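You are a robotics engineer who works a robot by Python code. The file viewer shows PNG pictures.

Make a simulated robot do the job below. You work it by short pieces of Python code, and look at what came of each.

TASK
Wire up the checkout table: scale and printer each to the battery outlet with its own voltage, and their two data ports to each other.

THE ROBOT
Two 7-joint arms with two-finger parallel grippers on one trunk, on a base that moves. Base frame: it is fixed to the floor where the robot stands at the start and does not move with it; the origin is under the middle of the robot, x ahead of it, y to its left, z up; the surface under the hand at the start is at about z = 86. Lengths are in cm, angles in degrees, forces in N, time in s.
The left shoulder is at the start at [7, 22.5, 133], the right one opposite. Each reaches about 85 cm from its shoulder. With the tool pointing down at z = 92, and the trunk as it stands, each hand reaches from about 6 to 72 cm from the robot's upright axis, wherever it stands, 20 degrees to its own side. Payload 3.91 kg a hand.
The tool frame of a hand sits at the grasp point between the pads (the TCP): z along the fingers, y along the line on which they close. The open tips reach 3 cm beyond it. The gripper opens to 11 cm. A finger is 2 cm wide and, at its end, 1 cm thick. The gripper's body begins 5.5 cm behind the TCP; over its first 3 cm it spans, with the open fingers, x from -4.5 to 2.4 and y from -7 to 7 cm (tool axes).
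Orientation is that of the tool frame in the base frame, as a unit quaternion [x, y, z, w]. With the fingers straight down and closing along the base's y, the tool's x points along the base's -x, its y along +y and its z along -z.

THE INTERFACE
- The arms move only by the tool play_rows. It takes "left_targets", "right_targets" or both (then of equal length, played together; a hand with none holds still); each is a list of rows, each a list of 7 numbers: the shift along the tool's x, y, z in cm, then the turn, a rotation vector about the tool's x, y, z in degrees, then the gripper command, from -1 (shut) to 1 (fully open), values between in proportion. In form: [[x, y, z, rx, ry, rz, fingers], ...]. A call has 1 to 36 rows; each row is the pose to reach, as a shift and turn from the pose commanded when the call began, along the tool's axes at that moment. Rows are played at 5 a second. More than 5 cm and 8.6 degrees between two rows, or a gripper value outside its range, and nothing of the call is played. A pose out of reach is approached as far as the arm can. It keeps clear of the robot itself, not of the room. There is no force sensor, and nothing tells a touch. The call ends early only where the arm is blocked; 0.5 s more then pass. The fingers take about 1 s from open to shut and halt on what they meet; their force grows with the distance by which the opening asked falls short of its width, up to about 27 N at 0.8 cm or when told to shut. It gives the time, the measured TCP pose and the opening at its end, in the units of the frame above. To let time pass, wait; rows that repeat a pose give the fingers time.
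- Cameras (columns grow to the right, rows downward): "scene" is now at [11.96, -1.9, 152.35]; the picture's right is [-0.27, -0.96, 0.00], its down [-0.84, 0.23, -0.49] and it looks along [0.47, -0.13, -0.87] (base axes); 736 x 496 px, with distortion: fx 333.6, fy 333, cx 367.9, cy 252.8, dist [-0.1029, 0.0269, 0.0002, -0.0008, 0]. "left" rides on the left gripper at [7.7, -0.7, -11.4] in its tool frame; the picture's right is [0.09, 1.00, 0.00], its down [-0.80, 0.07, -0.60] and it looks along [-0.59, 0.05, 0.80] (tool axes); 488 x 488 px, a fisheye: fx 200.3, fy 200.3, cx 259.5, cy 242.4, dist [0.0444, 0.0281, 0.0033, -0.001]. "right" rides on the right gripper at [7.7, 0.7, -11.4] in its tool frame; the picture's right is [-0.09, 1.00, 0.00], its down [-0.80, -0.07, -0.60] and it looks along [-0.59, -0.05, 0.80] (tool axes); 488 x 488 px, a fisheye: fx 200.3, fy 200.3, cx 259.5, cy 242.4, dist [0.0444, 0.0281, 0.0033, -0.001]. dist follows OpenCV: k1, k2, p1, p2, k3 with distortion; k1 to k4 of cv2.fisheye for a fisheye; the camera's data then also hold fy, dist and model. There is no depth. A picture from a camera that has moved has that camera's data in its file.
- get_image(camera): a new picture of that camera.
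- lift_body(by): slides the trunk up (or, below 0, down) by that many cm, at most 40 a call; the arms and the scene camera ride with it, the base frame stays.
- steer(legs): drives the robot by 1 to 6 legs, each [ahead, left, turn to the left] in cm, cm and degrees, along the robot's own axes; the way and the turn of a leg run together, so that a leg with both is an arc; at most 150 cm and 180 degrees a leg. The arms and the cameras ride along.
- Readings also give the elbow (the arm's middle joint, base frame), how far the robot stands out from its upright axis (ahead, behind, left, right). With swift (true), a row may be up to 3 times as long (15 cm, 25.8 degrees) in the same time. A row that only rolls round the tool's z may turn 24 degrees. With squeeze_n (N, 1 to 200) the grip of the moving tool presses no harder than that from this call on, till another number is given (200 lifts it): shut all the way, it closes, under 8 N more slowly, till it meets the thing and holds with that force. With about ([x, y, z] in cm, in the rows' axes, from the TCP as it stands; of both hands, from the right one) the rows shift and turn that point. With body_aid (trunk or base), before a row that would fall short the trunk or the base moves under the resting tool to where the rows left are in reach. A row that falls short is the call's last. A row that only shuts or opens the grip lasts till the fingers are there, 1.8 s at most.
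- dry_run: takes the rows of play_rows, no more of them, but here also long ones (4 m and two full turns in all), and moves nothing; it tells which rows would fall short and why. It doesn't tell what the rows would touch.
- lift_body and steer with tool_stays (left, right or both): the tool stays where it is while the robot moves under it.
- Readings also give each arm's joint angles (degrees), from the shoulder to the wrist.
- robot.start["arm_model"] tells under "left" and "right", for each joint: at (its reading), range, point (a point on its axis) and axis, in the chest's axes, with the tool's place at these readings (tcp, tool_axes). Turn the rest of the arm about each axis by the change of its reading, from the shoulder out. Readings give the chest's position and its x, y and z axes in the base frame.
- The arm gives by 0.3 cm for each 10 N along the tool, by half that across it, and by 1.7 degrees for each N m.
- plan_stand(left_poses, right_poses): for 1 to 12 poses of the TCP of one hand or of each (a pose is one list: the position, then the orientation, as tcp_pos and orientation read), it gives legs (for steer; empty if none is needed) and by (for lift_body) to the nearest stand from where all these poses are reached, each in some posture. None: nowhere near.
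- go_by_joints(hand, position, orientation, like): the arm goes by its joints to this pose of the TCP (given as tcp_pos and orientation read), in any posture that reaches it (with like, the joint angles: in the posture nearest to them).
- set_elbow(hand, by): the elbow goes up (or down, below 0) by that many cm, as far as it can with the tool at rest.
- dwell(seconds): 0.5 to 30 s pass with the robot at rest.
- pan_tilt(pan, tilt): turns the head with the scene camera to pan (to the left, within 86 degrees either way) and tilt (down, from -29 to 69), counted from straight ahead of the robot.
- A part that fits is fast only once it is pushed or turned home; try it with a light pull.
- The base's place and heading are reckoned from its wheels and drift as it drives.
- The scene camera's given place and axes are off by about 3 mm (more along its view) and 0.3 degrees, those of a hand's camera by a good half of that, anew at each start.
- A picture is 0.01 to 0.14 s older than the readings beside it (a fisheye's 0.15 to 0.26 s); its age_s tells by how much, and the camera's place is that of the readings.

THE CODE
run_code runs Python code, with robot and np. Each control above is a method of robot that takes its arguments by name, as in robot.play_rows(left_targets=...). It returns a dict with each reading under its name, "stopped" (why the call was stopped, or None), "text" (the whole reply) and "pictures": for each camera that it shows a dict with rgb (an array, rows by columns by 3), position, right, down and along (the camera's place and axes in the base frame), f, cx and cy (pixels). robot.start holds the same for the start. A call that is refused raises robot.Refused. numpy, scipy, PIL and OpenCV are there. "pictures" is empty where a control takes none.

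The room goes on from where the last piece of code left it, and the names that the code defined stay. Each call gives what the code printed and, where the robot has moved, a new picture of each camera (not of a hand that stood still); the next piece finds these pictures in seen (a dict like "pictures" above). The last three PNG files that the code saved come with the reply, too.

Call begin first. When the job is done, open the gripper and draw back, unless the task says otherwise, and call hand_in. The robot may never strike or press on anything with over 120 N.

Request:
begin()

```text
The code runs in /workdir/runs/start0.
t: 0.0
left_tcp_pos: [49.79, 9.01, 123.53]
left_orientation: [0.0, 1.0, 0.001, -0.001]
left_grip_width: 11.0
left_joint angles: [128.4, 20.8, -111.8, 90.2, -83.7, 35.3, 154.3]
left_elbow: [30.07, 31.33, 150.27]
right_tcp_pos: [41.44, -30.31, 130.3]
right_orientation: [0.001, 1.0, 0.001, 0.0]
right_grip_width: 11.01
right_joint angles: [-9.1, 140.8, 27.5, 110.0, -78.6, 50.2, 132.6]
right_elbow: [12.23, -40.58, 156.25]
trunk travel left (down, up): [-82.5, 11.5]
robot x, y, heading: [0.1, -0.14, 0.1]
stands out: [54.9, 26.5, 38.7, 48.9]
chest position: [0.52, -0.18, 133.03]
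chest axes: [[1.0, 0.0, -0.0038], [0.0, 1.0, 0.0009], [0.0038, -0.0009, 1.0]]
head pan, tilt: [-15.5, 60.4]
at 0 s; pictures: scene, right, left
```

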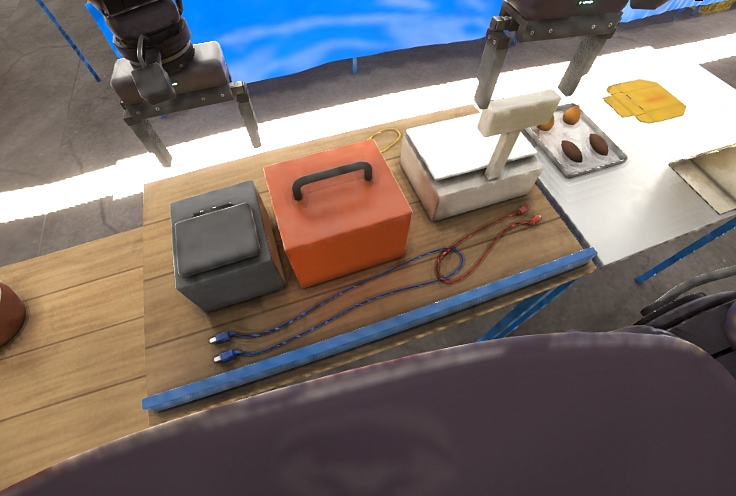

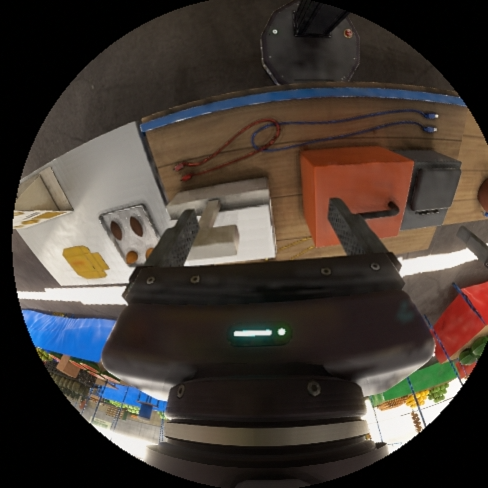

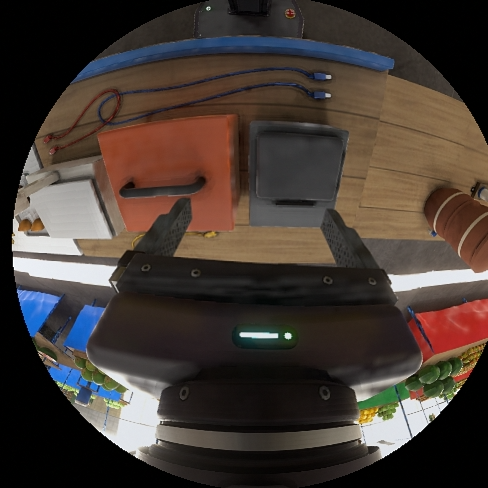

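```python
import cv2, json
from PIL import Image
print(robot.start.keys())
for k,v in robot.start.items():
    if k not in('pictures','text'): print(k, v)
for c,p in robot.start['pictures'].items():
    print(c,{k:(v if k!='rgb' else v.shape) for k,v in p.items()})
def sv(name,p,box=None,s=3):
    im=p['rgb'] if isinstance(p,dict) else p
    if box: im=im[box[1]:box[3],box[0]:box[2]]
    Image.fromarray(cv2.resize(im,None,fx=s,fy=s,interpolation=cv2.INTER_CUBIC)).save(name)
P=robot.start['pictures']
sv('a.png',P['scene'],(130,70,640,420),3)
sv('b.png',P['left'],(20,30,420,280),4)
sv('c.png',P['right'],(120,70,480,280),4)
```

```text
dict_keys(['stopped', 'text', 't', 'left_tcp_pos', 'left_orientation', 'left_grip_width', 'left_joint angles', 'left_elbow', 'right_tcp_pos', 'right_orientation', 'right_grip_width', 'right_joint angles', 'right_elbow', 'trunk travel left (down, up)', 'robot x, y, heading', 'stands out', 'chest position', 'chest axes', 'head pan, tilt', 'pictures', 'arm_model'])
stopped None
t 0.0
left_tcp_pos [49.79, 9.01, 123.53]
left_orientation [0.0, 1.0, 0.001, -0.001]
left_grip_width 11.0
left_joint angles [128.4, 20.8, -111.8, 90.2, -83.7, 35.3, 154.3]
left_elbow [30.07, 31.33, 150.27]
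right_tcp_pos [41.44, -30.31, 130.3]
right_orientation [0.001, 1.0, 0.001, 0.0]
right_grip_width 11.01
right_joint angles [-9.1, 140.8, 27.5, 110.0, -78.6, 50.2, 132.6]
right_elbow [12.23, -40.58, 156.25]
trunk travel left (down, up) [-82.5, 11.5]
robot x, y, heading [0.1, -0.14, 0.1]
stands out [54.9, 26.5, 38.7, 48.9]
chest position [0.52, -0.18, 133.03]
chest axes [[1.0, 0.0, -0.0038], [0.0, 1.0, 0.0009], [0.0038, -0.0009, 1.0]]
head pan, tilt [-15.5, 60.4]
arm_model {'left': {'at': [128.4, 20.84, -111.83, 90.16, -83.72, 35.32, 154.33], 'range': [[-66.0, 170.0], [-23.0, 147.0], [-147.0, 147.0], [2.0, 144.0], [-84.0, 84.0], [-115.0, 115.0], [-172.0, 172.0]], 'point': [[6.5, 15.61, 0.03], [6.5, 22.61, 0.02], [13.07, 25.82, 5.27], [29.39, 31.57, 17.35], [44.76, 7.52, 16.08], [48.71, 9.39, 9.99], [48.74, 9.39, 4.49]], 'axis': [[0.0, -1.0, 0.0009], [-0.6241, 0.0007, 0.7813], [-0.7302, -0.3563, -0.583], [0.476, 0.3468, -0.8082], [-0.7316, -0.3538, -0.5827], [-0.433, 0.9014, -0.0036], [-0.0067, 0.0008, 1.0]], 'slides': [False, False, False, False, False, False, False], 'tcp': [48.83, 9.37, -9.01], 'tool_axes': [[-1.0, 0.0001, -0.0067], [0.0001, 1.0, -0.0008], [0.0067, -0.0008, -1.0]]}, 'right': {'at': [-9.07, 140.8, 27.52, 110.03, -78.63, 50.18, 132.61], 'range': [[-66.0, 170.0], [-23.0, 147.0], [-147.0, 147.0], [2.0, 144.0], [-84.0, 84.0], [-115.0, 115.0], [-172.0, 172.0]], 'point': [[6.5, -15.39, 0.06], [6.5, -22.39, 0.06], [7.57, -28.07, 6.96], [11.92, -40.61, 23.35], [36.28, -25.8, 21.48], [40.22, -30.04, 16.72], [40.27, -30.04, 11.22]], 'axis': [[0.0, -1.0, 0.0009], [-0.9881, 0.0001, 0.1539], [0.1193, -0.6314, 0.7663], [-0.3703, 0.6878, 0.6243], [0.4276, -0.4705, 0.7719], [0.7354, 0.6776, 0.0056], [0.0082, -0.0006, -1.0]], 'slides': [False, False, False, False, False, False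, False], 'tcp': [40.38, -30.05, -2.28], 'tool_axes': [[-1.0, -0.0008, -0.0082], [-0.0008, 1.0, -0.0006], [0.0082, -0.0006, -1.0]]}}
scene {'position': array([ 11.96,  -1.9 , 152.35]), 'right': array([-2.668e-01, -9.637e-01,  2.000e-04]), 'down': array([-0.8398,  0.2324, -0.4906]), 'along': array([ 0.4728, -0.1311, -0.8714]), 'f': 333.6, 'cx': 367.9, 'cy': 252.8, 'fy': 333.0, 'dist': array([-0.1029,  0.0269,  0.0002, -0.0008,  0.    ]), 'model': 'radial', 'age_s': 0.117, 'rgb': (496, 736, 3)}
right {'position': array([ 33.69, -29.57, 141.74]), 'right': array([0.0863, 0.9963, 0.002 ]), 'down': array([ 0.8001, -0.0704,  0.5957]), 'along': array([ 0.5936, -0.0498, -0.8032]), 'f': 200.3, 'cx': 259.5, 'cy': 242.4, 'fy': 200.3, 'dist': array([ 0.0444,  0.0281,  0.0033, -0.001 ]), 'model': 'fisheye', 'age_s': 0.243, 'rgb': (488, 488, 3)}
left {'position': array([ 42.02,   8.6 , 134.98]), 'right': array([-8.830e-02,  9.961e-01,  1.000e-04]), 'down': array([0.8013, 0.0711, 0.5941]), 'along': array([ 0.5917,  0.0525, -0.8045]), 'f': 200.3, 'cx': 259.5, 'cy': 242.4, 'fy': 200.3, 'dist': array([ 0.0444,  0.0281,  0.0033, -0.001 ]), 'model': 'fisheye', 'age_s': 0.248, 'rgb': (488, 488, 3)}
at 0 s; pictures: a.png, b.png, c.png
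```

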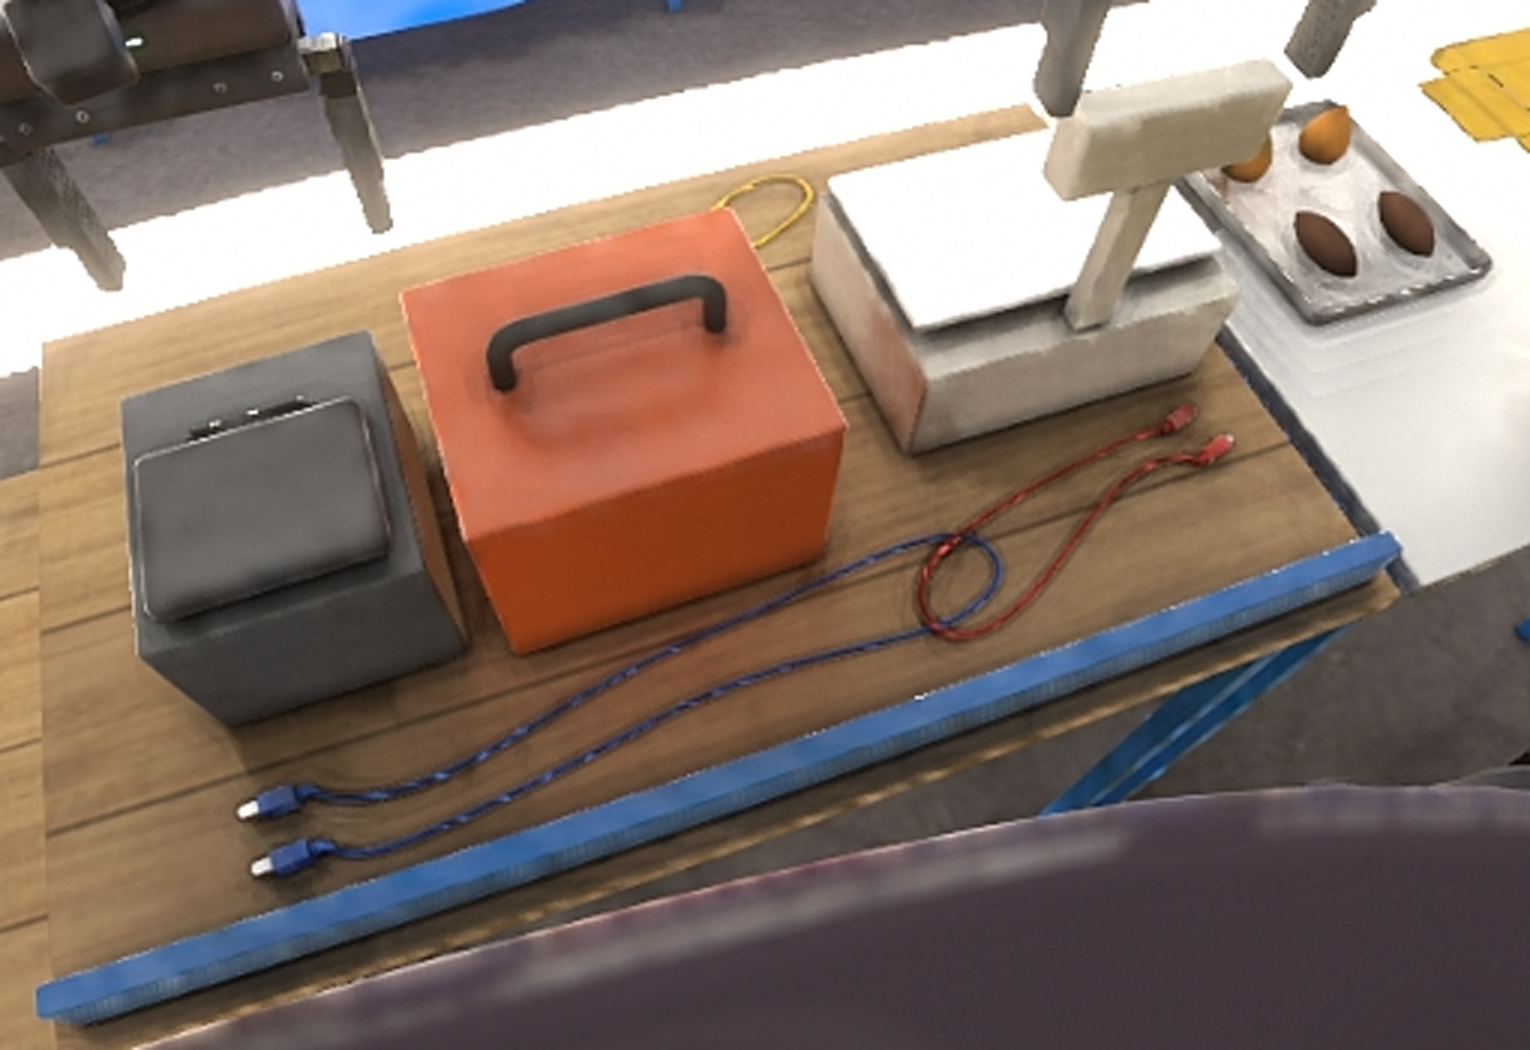

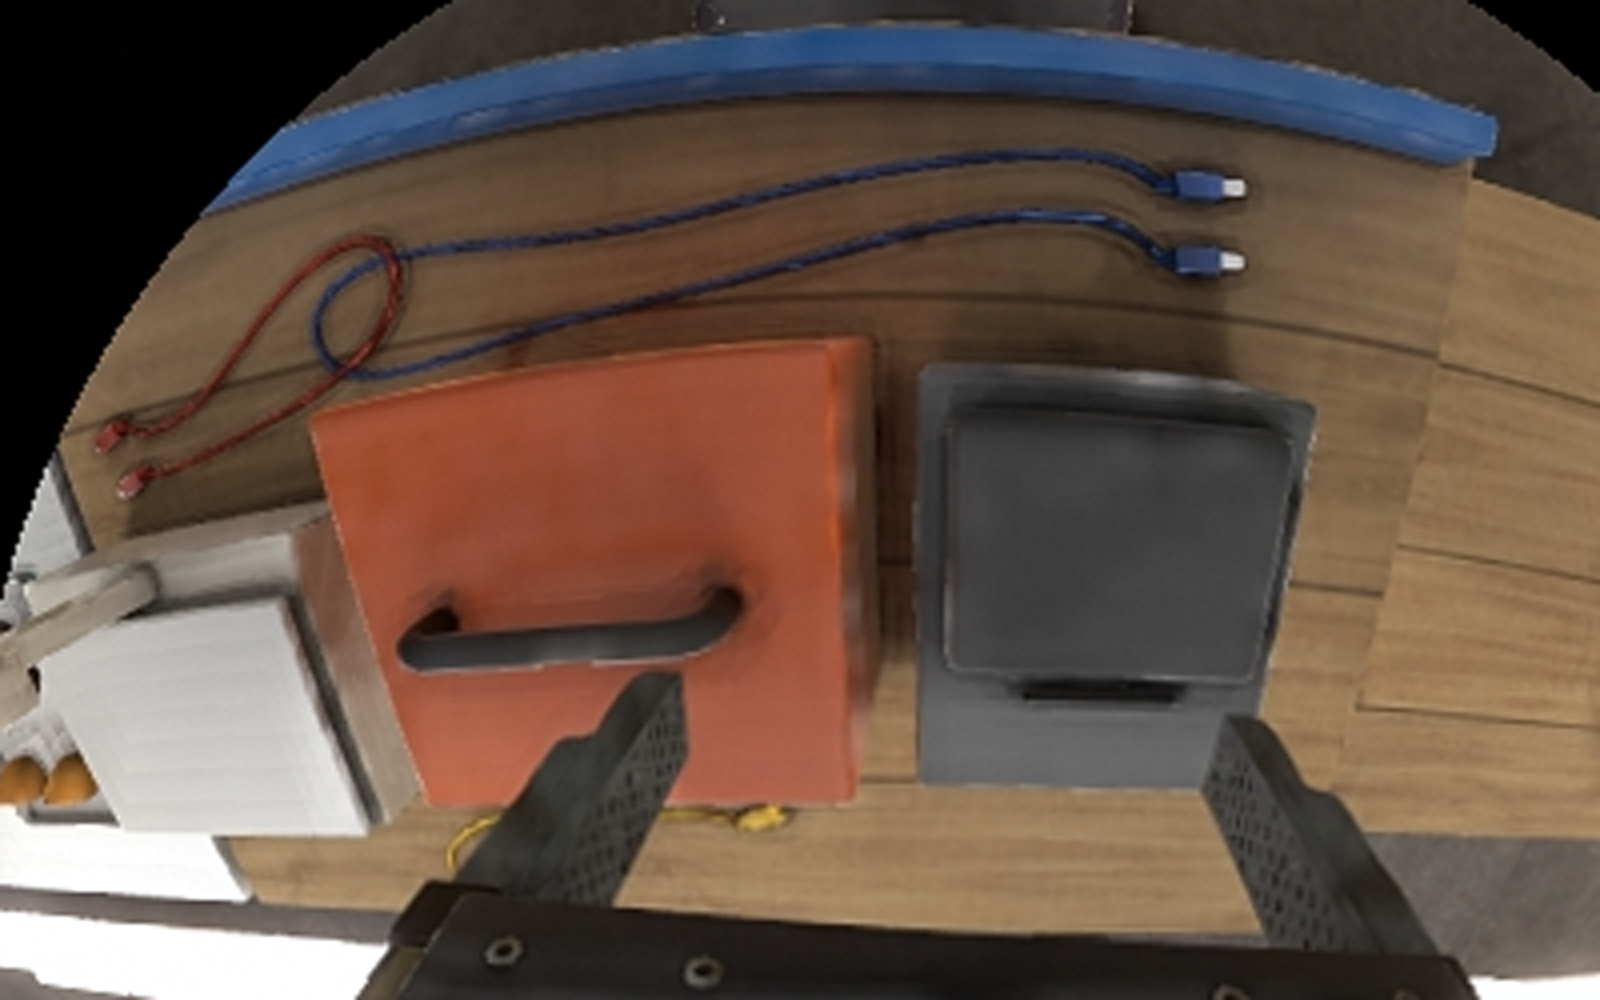

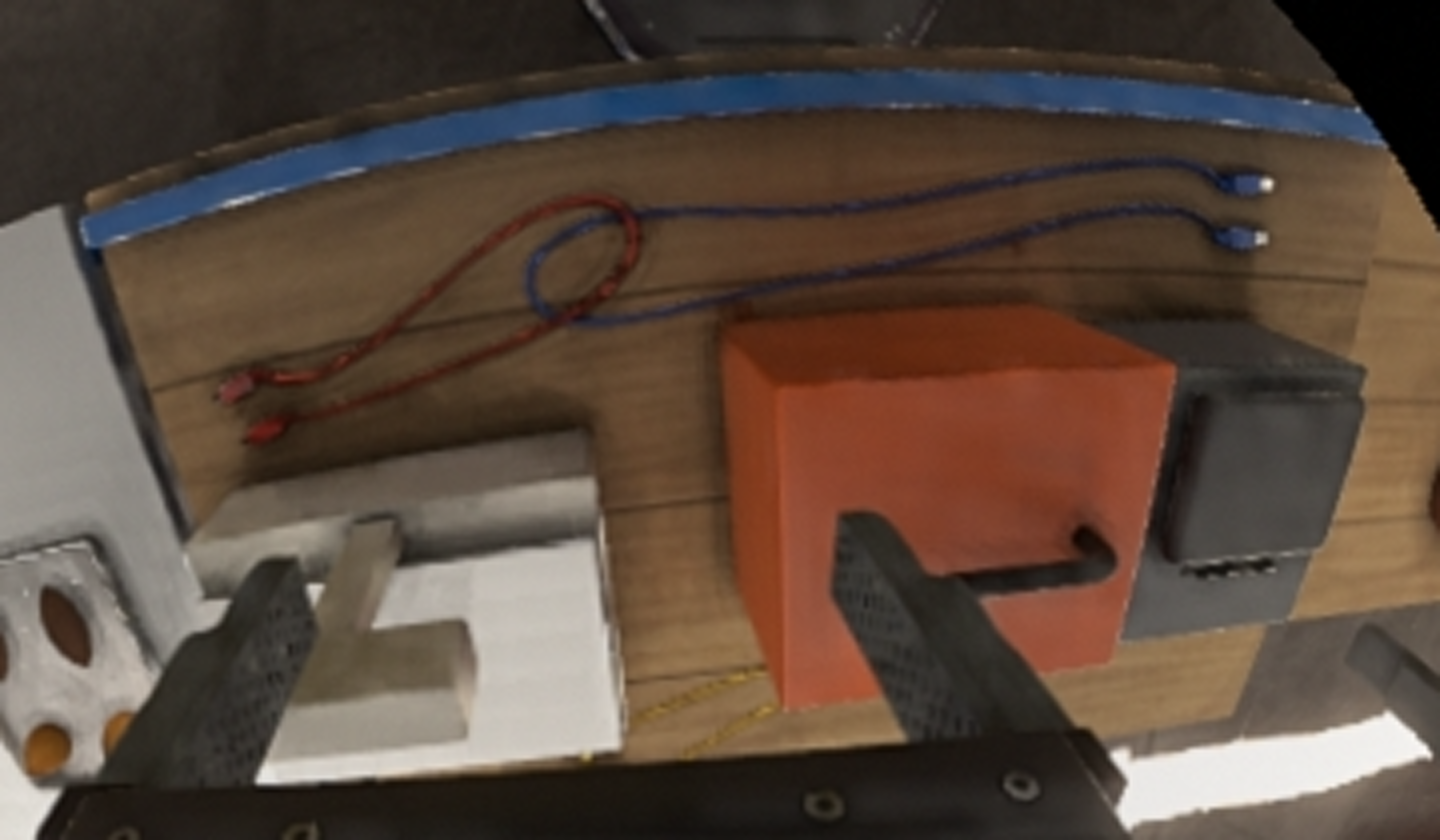

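```python
from scipy.spatial.transform import Rotation as Rot, Slerp
np.set_printoptions(precision=2,suppress=True,linewidth=150)
def Kof(p): return np.array([[p['f'],0,p['cx']],[0,p['fy'],p['cy']],[0,0,1.]])
def Rof(p): return np.array([p['right'],p['down'],p['along']]).T
def ray(p,uv):
    u,v=uv
    if p['model']=='fisheye':
        x=(u-p['cx'])/p['f']; y=(v-p['cy'])/p['fy']; rd=np.hypot(x,y); k=p['dist']; th=rd
        for _ in range(30):
            f=th*(1+k[0]*th**2+k[1]*th**4+k[2]*th**6+k[3]*th**8)-rd
            df=1+3*k[0]*th**2+5*k[1]*th**4+7*k[2]*th**6+9*k[3]*th**8
            th-=f/df
        d=np.array([np.sin(th)*x/max(rd,1e-9),np.sin(th)*y/max(rd,1e-9),np.cos(th)])
    else:
        q=cv2.undistortPointsIter(np.array([[[u,v]]],float),Kof(p),np.array(p['dist']),None,None,(3,100,1e-9))[0,0]
        d=np.array([q[0],q[1],1]);
    d=Rof(p)@d
    return d/np.linalg.norm(d)
def proj(p,X):
    X=np.atleast_2d(np.array(X,float)); c=(X-p['position'])@Rof(p)
    if p['model']=='fisheye':
        r=np.hypot(c[:,0],c[:,1]); th=np.arctan2(r,c[:,2]); k=p['dist']
        rd=th*(1+k[0]*th**2+k[1]*th**4+k[2]*th**6+k[3]*th**8)
        out=np.stack([p['cx']+p['f']*rd*c[:,0]/np.maximum(r,1e-9),p['cy']+p['fy']*rd*c[:,1]/np.maximum(r,1e-9)],1)
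        out[th>1.6]=-1000
    else:
        k=p['dist']; x=c[:,0]/c[:,2]; y=c[:,1]/c[:,2]; r2=x*x+y*y
        s=1+k[0]*r2+k[1]*r2**2+k[4]*r2**3
        xd=x*s+2*k[2]*x*y+k[3]*(r2+2*x*x); yd=y*s+k[2]*(r2+2*y*y)+2*k[3]*x*y
        out=np.stack([p['cx']+p['f']*xd,p['cy']+p['fy']*yd],1)
        out[c[:,2]<=0]=-1000
    return out if len(out)>1 else out[0]
def onz(p,uv,z):
    d=ray(p,uv); return p['position']+d*(z-p['position'][2])/d[2]
def onplane(p,uv,p0,n):
    d=ray(p,uv); n=np.array(n,float); return p['position']+d*((np.array(p0)-p['position'])@n)/(d@n)
def tri(obs):
    A=np.zeros((3,3));b=np.zeros(3)
    for p,uv in obs:
        d=ray(p,uv);M=np.eye(3)-np.outer(d,d);A+=M;b+=M@p['position']
    X=np.linalg.solve(A,b)
    return X,[round(float(np.linalg.norm(proj(p,X)-np.array(uv))),2) for p,uv in obs]
def ortho(p,o,ex,ey,w,h,ppc=20):
    # image: columns along ex, rows along ey, centred at o
    o=np.array(o,float);ex=np.array(ex,float);ey=np.array(ey,float)
    W=int(w*ppc);H=int(h*ppc)
    a,b=np.meshgrid((np.arange(W)-W/2)/ppc,(np.arange(H)-H/2)/ppc)
    X=o+a.reshape(-1,1)*ex+b.reshape(-1,1)*ey
    uv=proj(p,X).astype(np.float32)
    return cv2.remap(p['rgb'],uv[:,0].reshape(H,W),uv[:,1].reshape(H,W),cv2.INTER_CUBIC)
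def cs(x,y,box,s): return (box[0]+(x+.5)/s-.5, box[1]+(y+.5)/s-.5)
S=lambda x,y:(P['scene'],cs(x,y,(130,70),3)); L=lambda x,y:(P['left'],cs(x,y,(20,30),4)); Rr=lambda x,y:(P['right'],cs(x,y,(120,70),4))
print('blue1',tri([S(275,803),L(1198,261),Rr(1238,238)]))
print('blue2',tri([S(290,857),L(1198,186),Rr(1246,185)]))
print('red1',tri([S(1180,418),L(133,481),Rr(265,431)]))
print('red2',tri([S(1218,448),L(112,433),Rr(236,387)]))
print('bat top nl',tri([S(468,541),L(835,345),Rr(1174,365)]))
print('bat top nr',tri([S(846,424),L(312,415),Rr(780,387)]))
print('bat top fl',tri([S(402,293),L(850,802),Rr(1113,662)]))
print('bat top fr',tri([S(731,208),L(430,805),Rr(783,710)]))
print('pr top fl',tri([S(122,402),Rr(1288,620)]))
print('pr top fr',tri([S(367,331),L(920,785)]))
print('pr top nl',tri([S(137,652),L(1315,405),Rr(1365,368)]))
print('scale bot nl',tri([S(910,452),Rr(585,430)]))
print('scale plate fl',tri([S(828,178),L(366,833),Rr(622,750)]))
print('scale disp',tri([S(1065,200),Rr(465,622)]))
for n,uv in dict(tfl=(43,343),rail_l=(40,1000),rail_r=(1398,545),tnr=(1400,590),far=(1030,103),scale_nr=(1195,372),scale_fl=(812,283)).items(): print(n,onz(*S(*uv),86))
views=[]
for pan,tilt in [(60,35),(0,25),(-60,35)]:
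    r=robot.pan_tilt(pan=pan,tilt=tilt); p=robot.get_image(camera='scene')['pictures']['scene']; views.append(p)
for i,p in enumerate(views): sv(f'v{i}.png',p,None,2)
```

```text
blue1 (array([36.48, 21.5 , 86.84]), [2.16, 1.49, 0.43])
blue2 (array([32.48, 20.68, 87.44]), [1.83, 1.41, 0.43])
red1 (array([ 48.7 , -51.87,  87.63]), [0.52, 0.49, 0.26])
red2 (array([ 45.13, -53.37,  87.39]), [1.35, 1.27, 0.26])
bat top nl (array([ 43.03,   4.04, 102.77]), [0.95, 0.99, 0.59])
bat top nr (array([ 44.72, -19.39, 103.1 ]), [1.41, 0.85, 0.84])
bat top fl (array([ 63.01,   5.39, 103.29]), [1.42, 0.85, 0.46])
bat top fr (array([ 65.07, -18.01, 103.04]), [1.05, 0.48, 0.51])
pr top fl (array([63.77, 26.88, 98.42]), [0.08, 0.05])
pr top fr (array([ 63.2 ,   8.64, 100.66]), [0.89, 0.9])
pr top nl (array([42.96, 24.62, 99.09]), [2.94, 1.71, 0.79])
scale bot nl (array([ 51.64, -29.13,  87.14]), [0.63, 0.53])
scale plate fl (array([ 71.25, -28.04,  98.44]), [1.64, 1.16, 0.78])
scale disp (array([ 52.33, -35.38, 110.87]), [0.48, 0.48])
tfl [85.03 41.17 86.  ]
rail_l [27.61 38.33 86.  ]
rail_r [ 33.76 -64.74  86.  ]
tnr [ 30.2  -62.46  86.  ]
far [ 91.49 -58.65  86.  ]
scale_nr [ 53.93 -57.01  86.  ]
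scale_fl [ 72.31 -27.76  86.  ]
at 5 s; pictures: scene, v0.png, v1.png, v2.png
```

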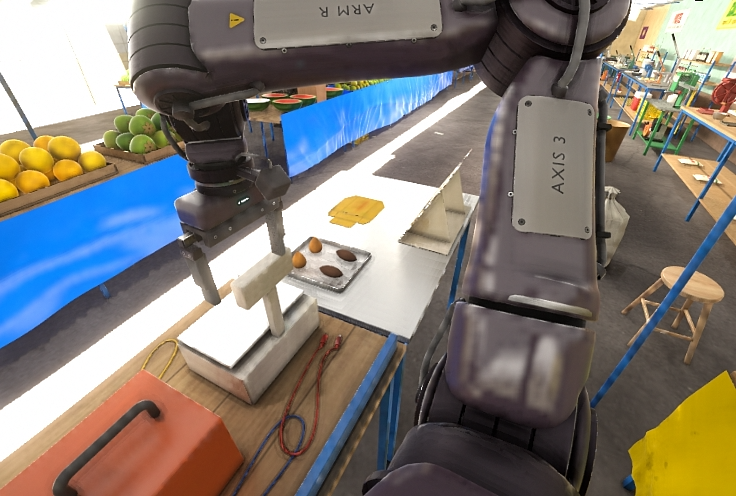

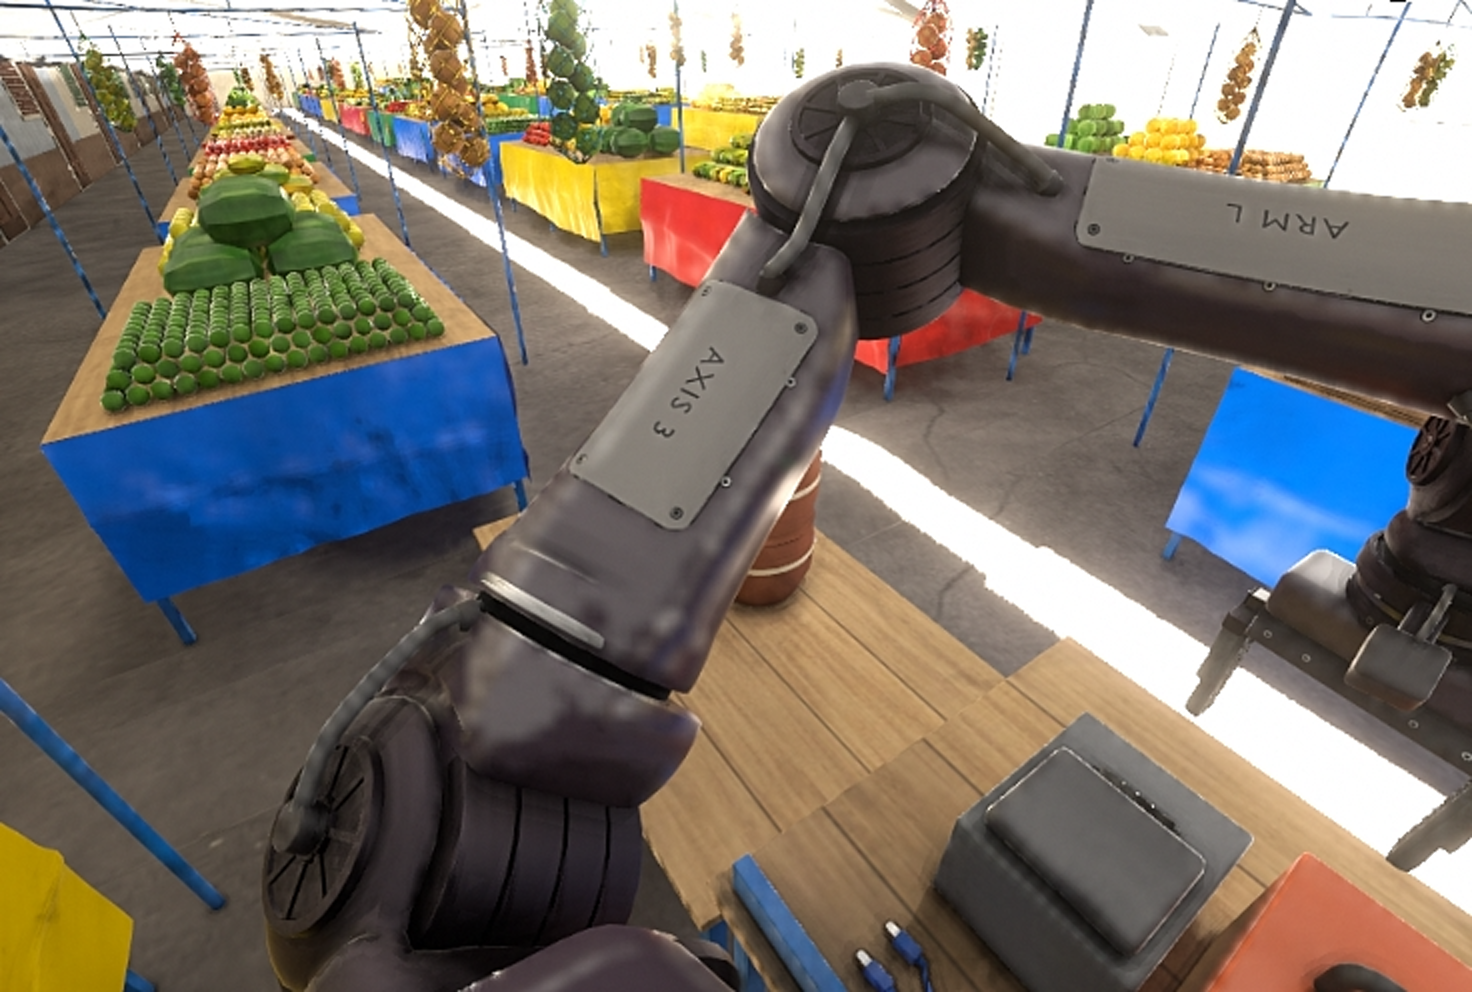

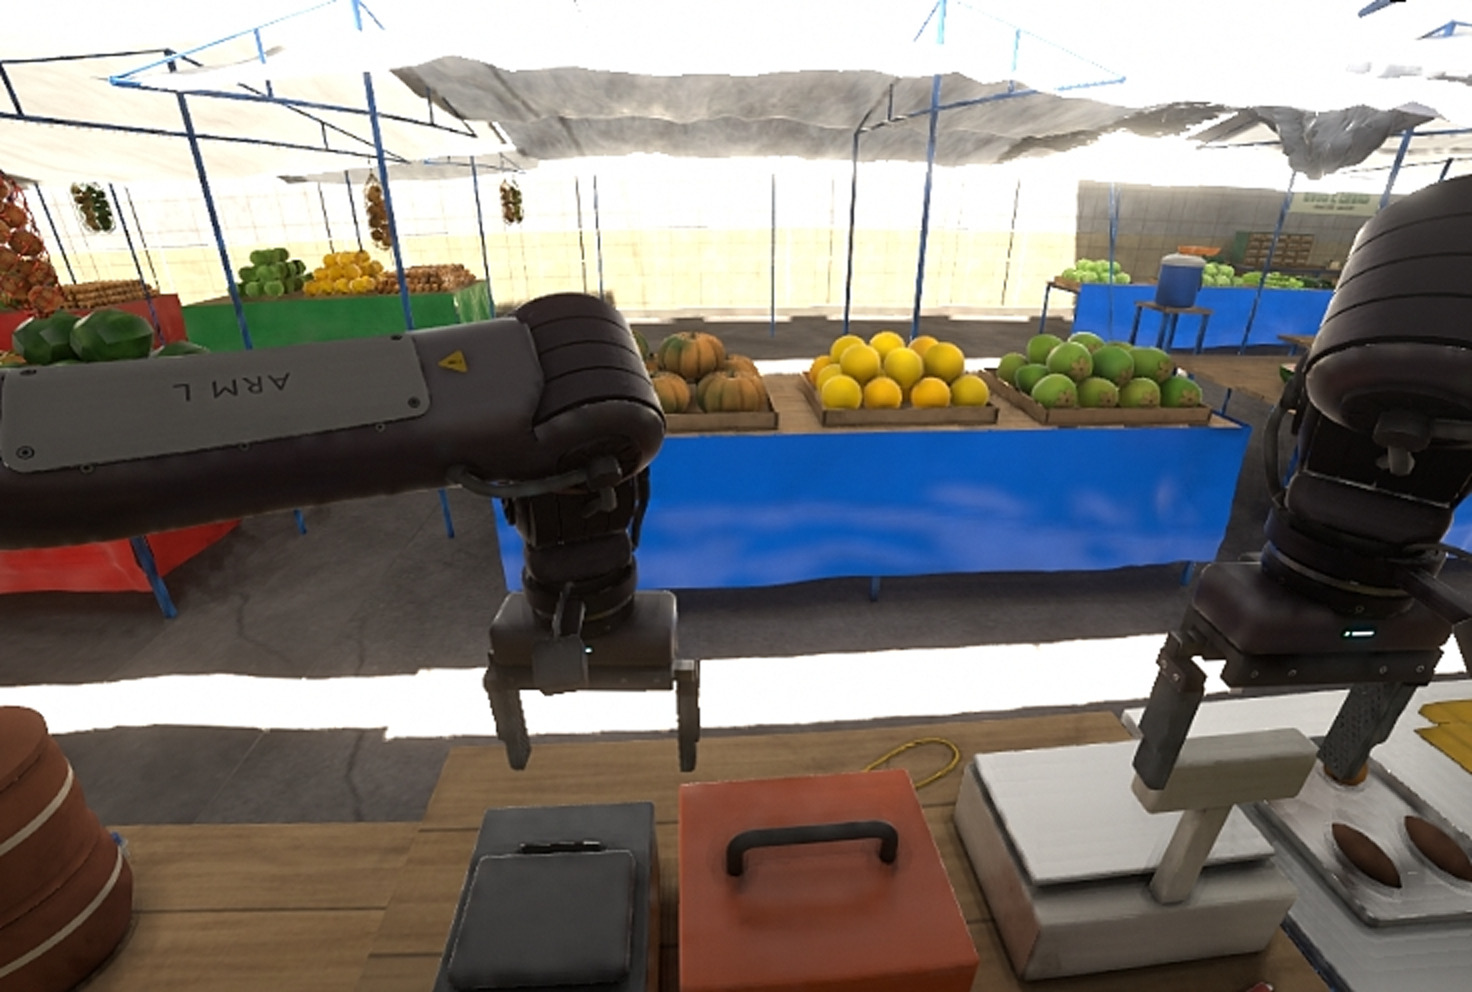

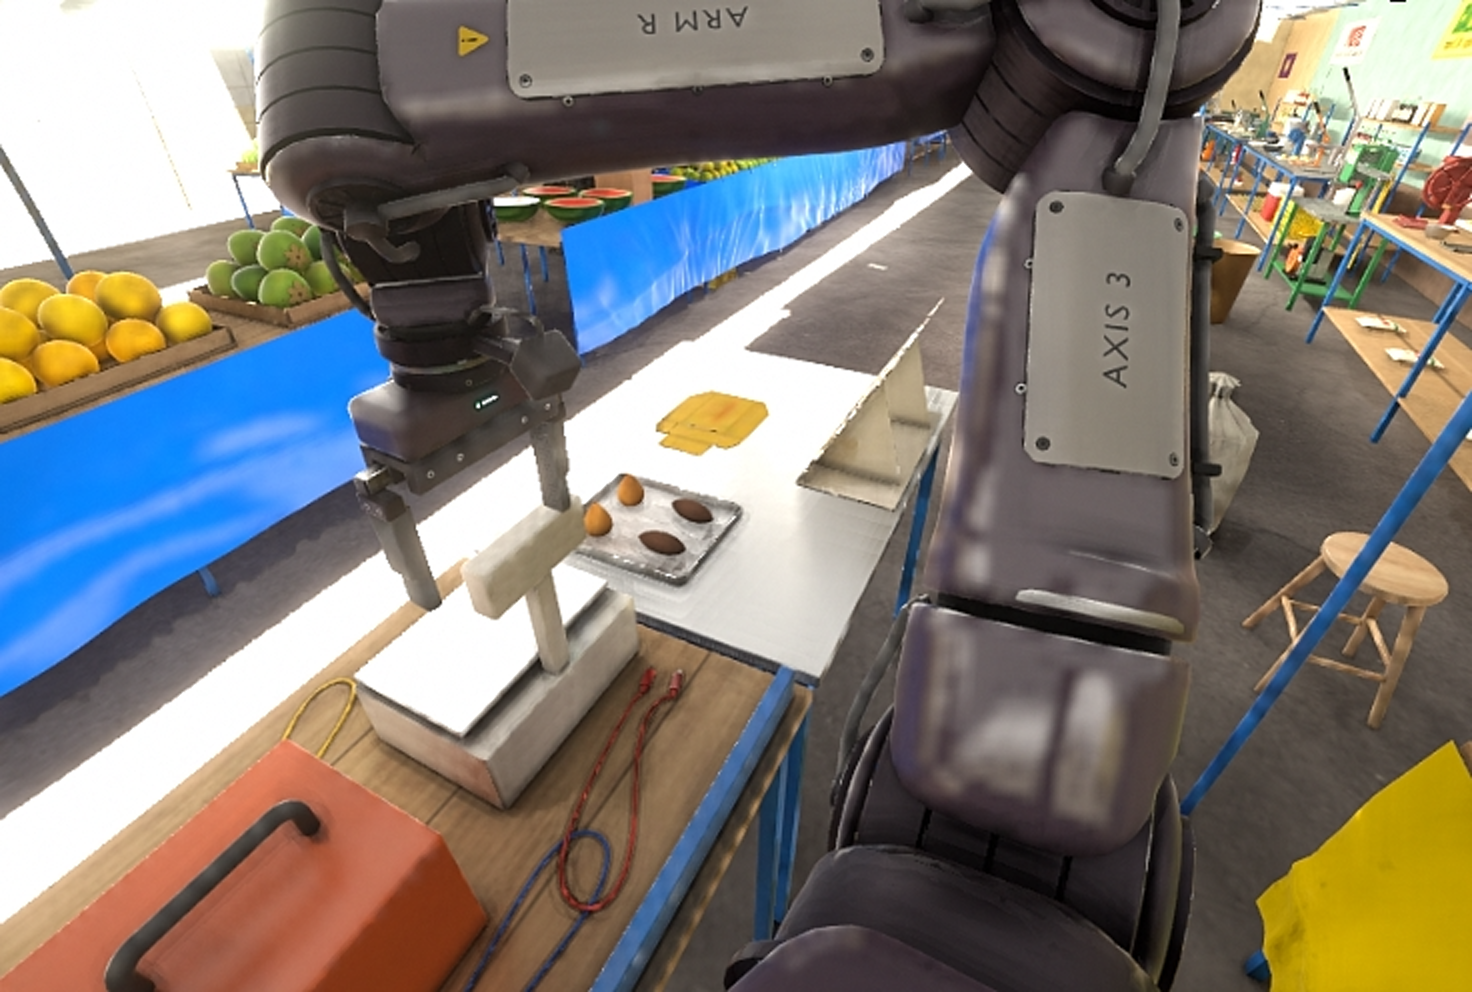

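```python
ST=dict(robot.start)
GRIP={'left':1.0,'right':1.0}
def upd(r):
    for k,v in r.items():
        if k not in('pictures','text'): ST[k]=v
    if r.get('stopped'): print('STOPPED:',r['stopped'])
    return r
def pose(h): return np.array(ST[h+'_tcp_pos'],float),Rot.from_quat(ST[h+'_orientation'])
def show(h=None):
    for hh in ([h] if h else ['left','right']):
        p,R=pose(hh); M=R.as_matrix()
        print(hh,p,'x',M[:,0],'z',M[:,2],'w',ST[hh+'_grip_width'],'q',ST[hh+'_joint angles'],'elb',ST[hh+'_elbow'])
    print('base',ST['robot x, y, heading'],'chest',ST['chest position'],'out',ST['stands out'],'t',ST['t'])
def down(yaw,tilt=0):
    # tool x (camera side) points along heading yaw; tilt>0: fingertips lean toward camera side (+x tool)
    return Rot.from_euler('z',yaw,degrees=True)*Rot.from_quat([1,0,0,0])*Rot.from_euler('y',tilt,degrees=True)
def mkrows(h,wps,step=4.0,ang=7.5,g=None):
    p0,R0=pose(h); rows=[]; pp,Rp=p0,R0
    g=GRIP[h] if g is None else g
    for (p,R) in wps:
        p=pp if p is None else np.array(p,float); R=Rp if R is None else R
        rv=(Rp.inv()*R).as_rotvec(degrees=True)
        n=max(1,int(np.ceil(max(np.linalg.norm(p-pp)/step,np.linalg.norm(rv)/ang))))
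        for i in range(1,n+1):
            pi=pp+(p-pp)*i/n; Ri=Rp*Rot.from_rotvec(rv*i/n,degrees=True)
            rows.append([*map(float,R0.inv().apply(pi-p0)),*map(float,(R0.inv()*Ri).as_rotvec(degrees=True)),float(g)])
        pp,Rp=p,R
    return rows
def dry(h,wps,**k):
    r=robot.dry_run(**{h+'_targets':mkrows(h,wps,**k)}); print(r['text']); return r
def move(h,wps,step=4.0,ang=7.5,g=None,**kw):
    if g is not None: GRIP[h]=g
    rows=mkrows(h,wps,step,ang)
    assert len(rows)<=36,len(rows)
    r=upd(robot.play_rows(**{h+'_targets':rows},**kw))
    return r
def grip(h,g,n=1,**kw):
    GRIP[h]=g
    return upd(robot.play_rows(**{h+'_targets':[[0,0,0,0,0,0,float(g)]]*n},**kw))
def pic(c): return robot.get_image(camera=c)['pictures'][c]
upd(robot.pan_tilt(pan=0,tilt=55))
dry('left',[([55,10,123],down(90)),([68,10,118],down(0))])
dry('left',[([55,10,123],down(-90)),([68,10,118],down(0))])
```

```text
left hand would fall short: row 23, 24, 25 (row 23: joint 3 at its end (1 is at the shoulder); short by 0.7 cm and 4.0 degrees; another posture of the arm reaches the last pose; with body_aid the robot looks for a place from which the rows are in reach)
left hand would fall short: row 4, 5, 6, 7, 8, 9, 10, 11, 12, 13, 14, 15, 16, 17, 18, 19, 20, 21, 22, 23, 24, 25 (row 4: joint 5, 7 at its end (1 is at the shoulder); short by 0.2 cm and 6.0 degrees; another posture of the arm reaches the last pose; with body_aid the robot looks for a place from which the rows are in reach)
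at 7 s; pictures: scene
```

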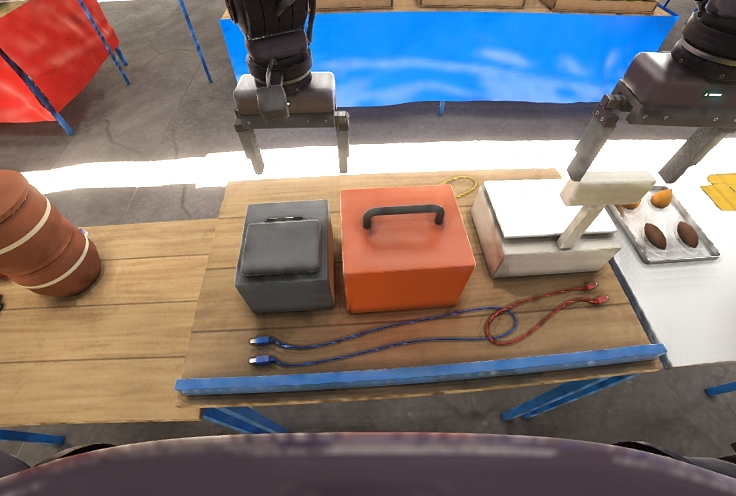

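```python
from scipy.optimize import least_squares
AM=robot.start['arm_model']
def fk(h,q,chest=None,axes=None):
    m=AM[h]; R=np.eye(3); t=np.zeros(3); pts=[]
    for i in range(7):
        a=np.array(m['axis'][i]); a=a/np.linalg.norm(a); p=np.array(m['point'][i])
        pts.append(R@p+t)
        th=np.radians(q[i]-m['at'][i]); K=np.array([[0,-a[2],a[1]],[a[2],0,-a[0]],[-a[1],a[0],0]])
        Ri=np.eye(3)+np.sin(th)*K+(1-np.cos(th))*K@K
        t=R@(p-Ri@p)+t; R=R@Ri
    tcp=R@np.array(m['tcp'])+t; T=R@np.array(m['tool_axes']).T
    c=np.array(ST['chest position'] if chest is None else chest); A=np.array(ST['chest axes'] if axes is None else axes).T
    return c+A@tcp,A@T,np.array([c+A@p for p in pts])
def ik(h,p,R,q0,chest=None,axes=None,margin=5,w=0.003):
    rg=np.array(AM[h]['range']); lo=rg[:,0]+margin; hi=rg[:,1]-margin
    Rm=R.as_matrix(); q0=np.clip(q0,lo+1e-3,hi-1e-3)
    def f(q):
        t,T,_=fk(h,q,chest,axes)
        return np.r_[t-p,Rot.from_matrix(T@Rm.T).as_rotvec()*30,w*(q-q0)]
    s=least_squares(f,q0,bounds=(lo,hi),max_nfev=60)
    return s.x,np.linalg.norm(s.fun[:6])
def iks(h,p,R,n=20,chest=None,axes=None,margin=5,seed=0):
    rg=np.array(AM[h]['range']); rs=np.random.RandomState(seed); out=[]
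    for i in range(n):
        q,e=ik(h,np.array(p,float),R,rs.uniform(rg[:,0],rg[:,1]) if i else np.array(ST[h+'_joint angles']),chest,axes,margin)
        if e<0.1: out.append(q)
    return out
for h in ['left','right']: print(fk(h,ST[h+'_joint angles'])[:2])
import time; t0=time.time()
for q in iks('left',[68,10,112],down(0)): print(q.round(0),fk('left',q)[2][3])
print(time.time()-t0)
for q in iks('right',[68,-20,112],down(0)): print(q.round(0),fk('right',q)[2][3])
```

```text
(array([ 49.35,   9.23, 123.85]), array([[-1., -0.,  0.],
       [-0.,  1.,  0.],
       [-0.,  0., -1.]]))
(array([ 40.89, -30.17, 130.59]), array([[-1., -0.,  0.],
       [-0.,  1.,  0.],
       [-0.,  0., -1.]]))
[  65.  -10.  -16.   41.   32. -109.  165.] [ 34.58  16.69 122.46]
[  65.  -10.  -15.   42.   30. -109.  167.] [ 34.51  16.76 122.25]
[  73.   -9.   11.   27.  -55. -107. -121.] [ 35.95  18.08 126.08]
[  67.  -10.  -17.   39.   39. -109.  159.] [ 34.79  16.44 123.17]
[  70.  -10.   11.   33.  -49. -108. -127.] [ 35.5   17.55 124.69]
[ 84. -17.  -4.   7.  64. -93. 134.] [ 35.65  13.26 132.02]
2.4896161556243896
[  74.   -4.  -21.   24.   69. -110.  122.] [ 36.28 -19.53 126.83]
[ 84.  -9.  -5.   7.  74. -94. 115.] [ 36.68 -17.77 131.95]
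[  75.   -0.   19.   24.  -70. -110. -117.] [ 36.45 -23.18 126.91]
[  74.   -5.  -21.   24.   69. -110.  122.] [ 36.29 -19.52 126.87]
[  75.   -0.   19.   24.  -69. -110. -117.] [ 36.45 -23.17 126.89]
[ 84.  -9.  -5.   7.  74. -94. 115.] [ 36.68 -17.77 131.95]
at 7 s; pictures: none, as the robot has not moved
```

```python
r=move('left',[([55,10,124],down(90)),([65,10,121],down(25))]); show('left')
```

```text
left [ 64.86   9.9  121.13] x [0.9  0.43 0.  ] z [ 0.01 -0.   -1.  ] w 11.0 q [114.8, -9.6, -145.2, 31.6, -81.2, 62.1, -31.1] elb [34.5, 16.31, 143.68]
base [0.1, -0.14, 0.1] chest [0.6, -0.15, 133.0] out [74.2, 26.5, 28.7, 49.0] t 12.3
at 12 s; pictures: scene, left
```

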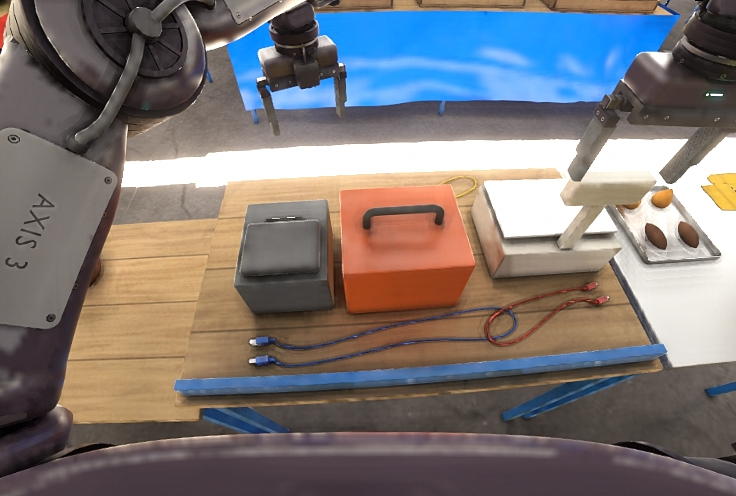

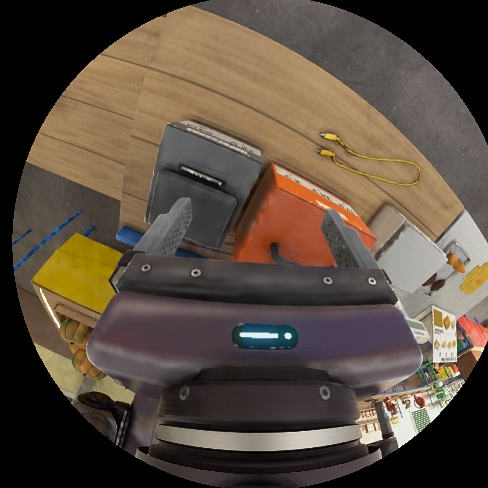

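```python
PL1=seen['left']
sv('a.png',PL1,(140,90,460,290),5)
sv('b.png',Image.fromarray(P['right']['rgb']) and P['right'],(220,0,400,120),6)
for dz in (0,-10,-20):
  for tgt,R in [([72,5,108],down(10,15)),([76,8,108],down(10,25)),([74,8,104],down(10,15))]:
    c=np.array(ST['chest position'])+[0,0,dz]
    q,e=ik('left',np.array(tgt,float),R,np.array(ST['left_joint angles']),c,margin=2)
    print(dz,tgt,q.round(0),round(e,2),fk('left',q,c)[2][3])
```

```text
0 [72, 5, 108] [  95.  -17. -145.   18.  -59.   42.  -29.] 0.51 [ 35.55  12.74 133.87]
0 [76, 8, 108] [  92.  -15. -145.   14.  -53.   33.  -29.] 0.16 [ 35.85  13.66 132.46]
0 [74, 8, 104] [  90.  -14. -145.   16.  -54.   39.  -30.] 1.48 [ 36.    14.29 131.43]
-10 [72, 5, 108] [ 106.  -16. -145.   22.  -65.   49.  -32.] 1.01 [ 34.92  13.02 129.47]
-10 [76, 8, 108] [ 103.  -15. -145.   17.  -59.   40.  -32.] 0.42 [ 35.49  13.78 127.86]
-10 [74, 8, 104] [ 101.  -13. -145.   19.  -61.   46.  -33.] 1.45 [ 35.81  14.42 126.97]
-20 [72, 5, 108] [ 117.  -15. -145.   25.  -69.   54.  -34.] 2.79 [ 33.37  13.6  124.67]
-20 [76, 8, 108] [ 113.  -14. -145.   20.  -64.   46.  -35.] 1.96 [ 34.27  14.21 122.94]
-20 [74, 8, 104] [ 112.  -13. -145.   23.  -66.   51.  -36.] 2.72 [ 34.68  14.82 122.27]
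at 12 s; pictures: a.png, b.png
```

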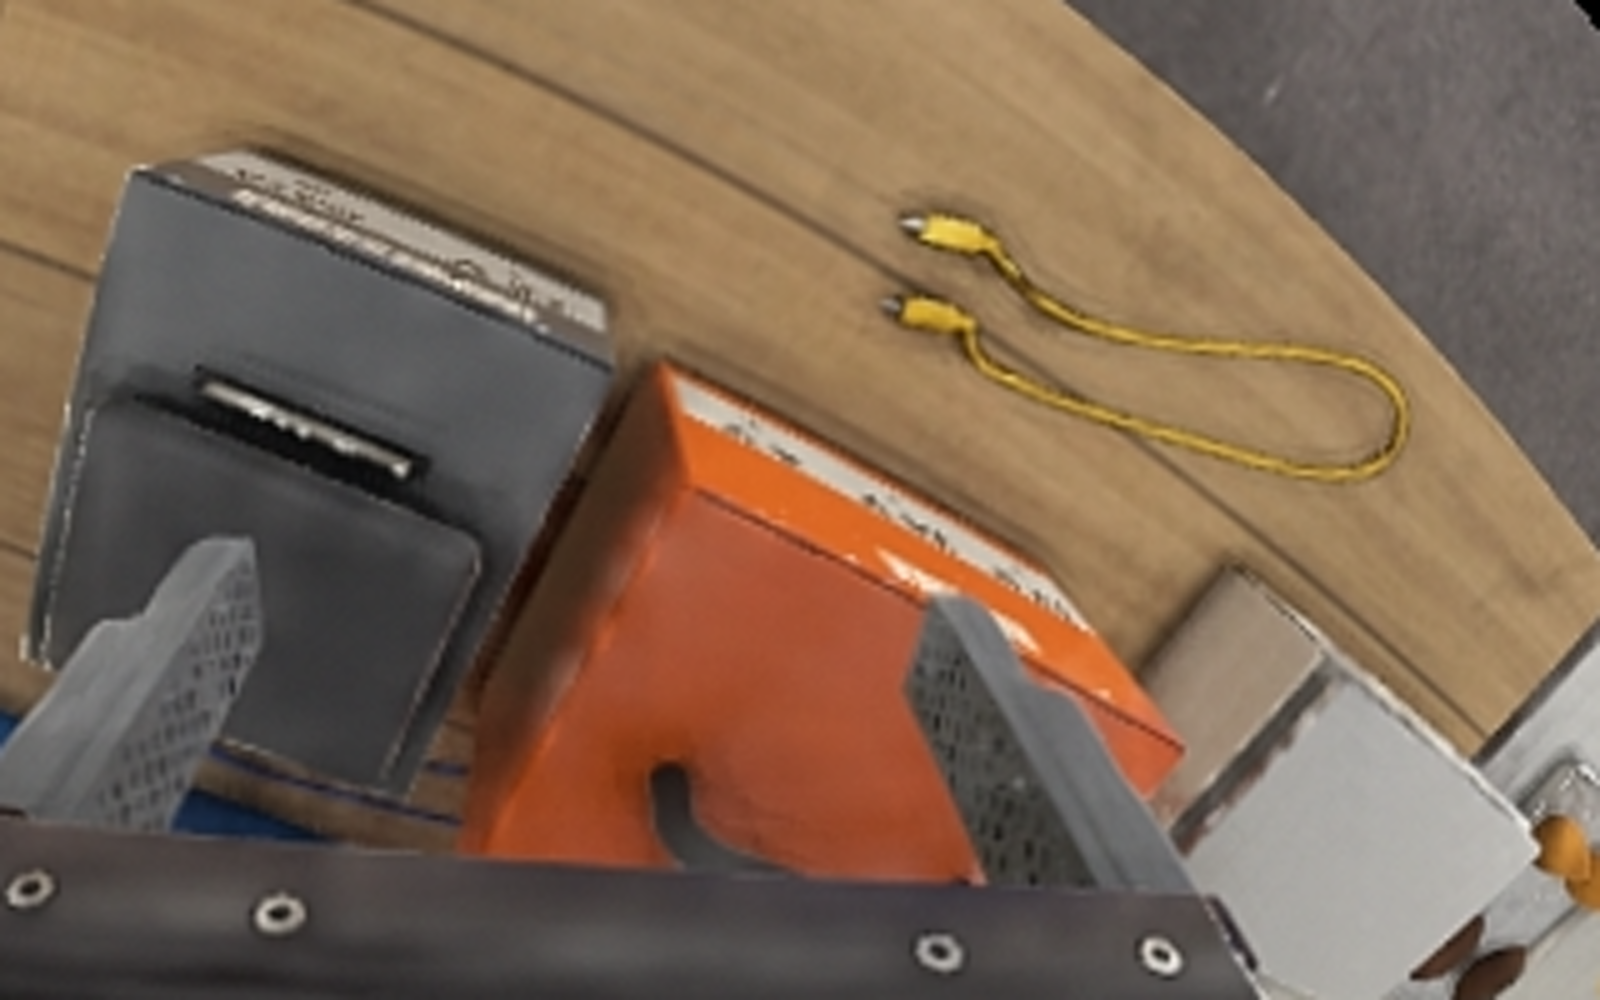

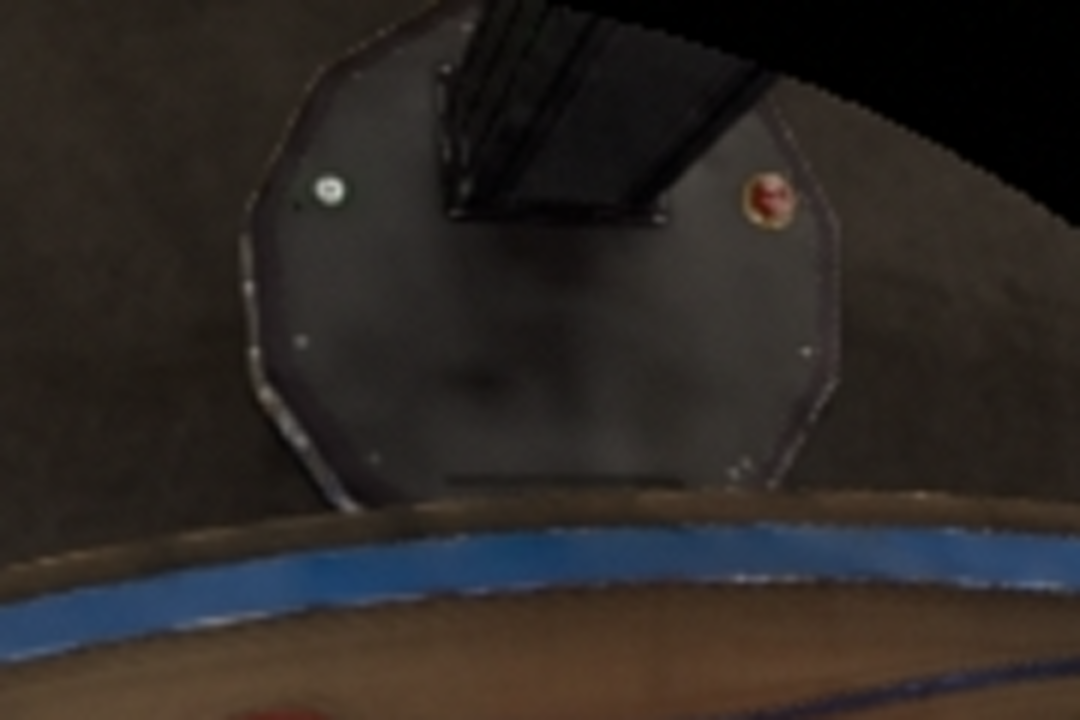

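```python
r=dry('right',[([22,-52,120],down(220))])
r=dry('right',[([22,-52,120],down(200))])
```

```text
every row is in reach
every row is in reach
at 12 s; pictures: scene
```

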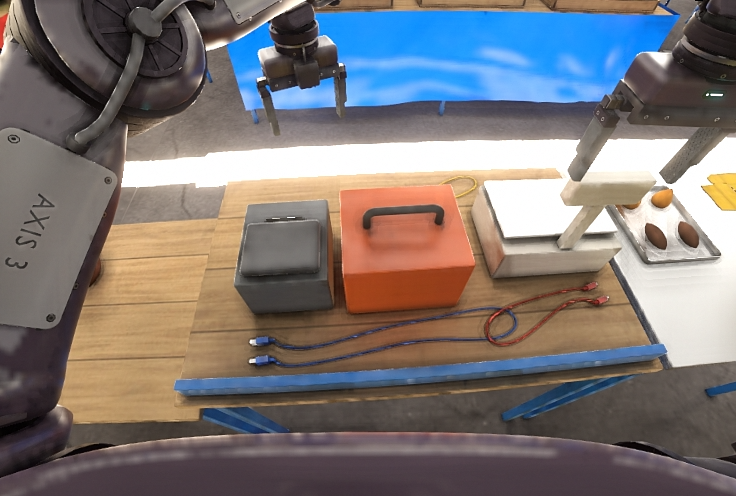

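```python
r=move('right',[([30,-42,128],down(200)),([20,-52,116],down(235))]); show('right')
PR1=pic('right'); sv('a.png',PR1,None,3)
```

```text
right [ 20.02 -51.97 116.07] x [-0.57 -0.82 -0.  ] z [ 0. -0. -1.] w 11.01 q [41.7, 142.0, -54.8, 127.0, -66.4, 28.2, 38.0] elb [-7.23, -42.11, 150.61]
base [0.1, -0.14, 0.1] chest [0.45, -0.2, 133.05] out [74.2, 26.5, 28.6, 60.5] t 15.5
at 16 s; pictures: scene, right, a.png
```

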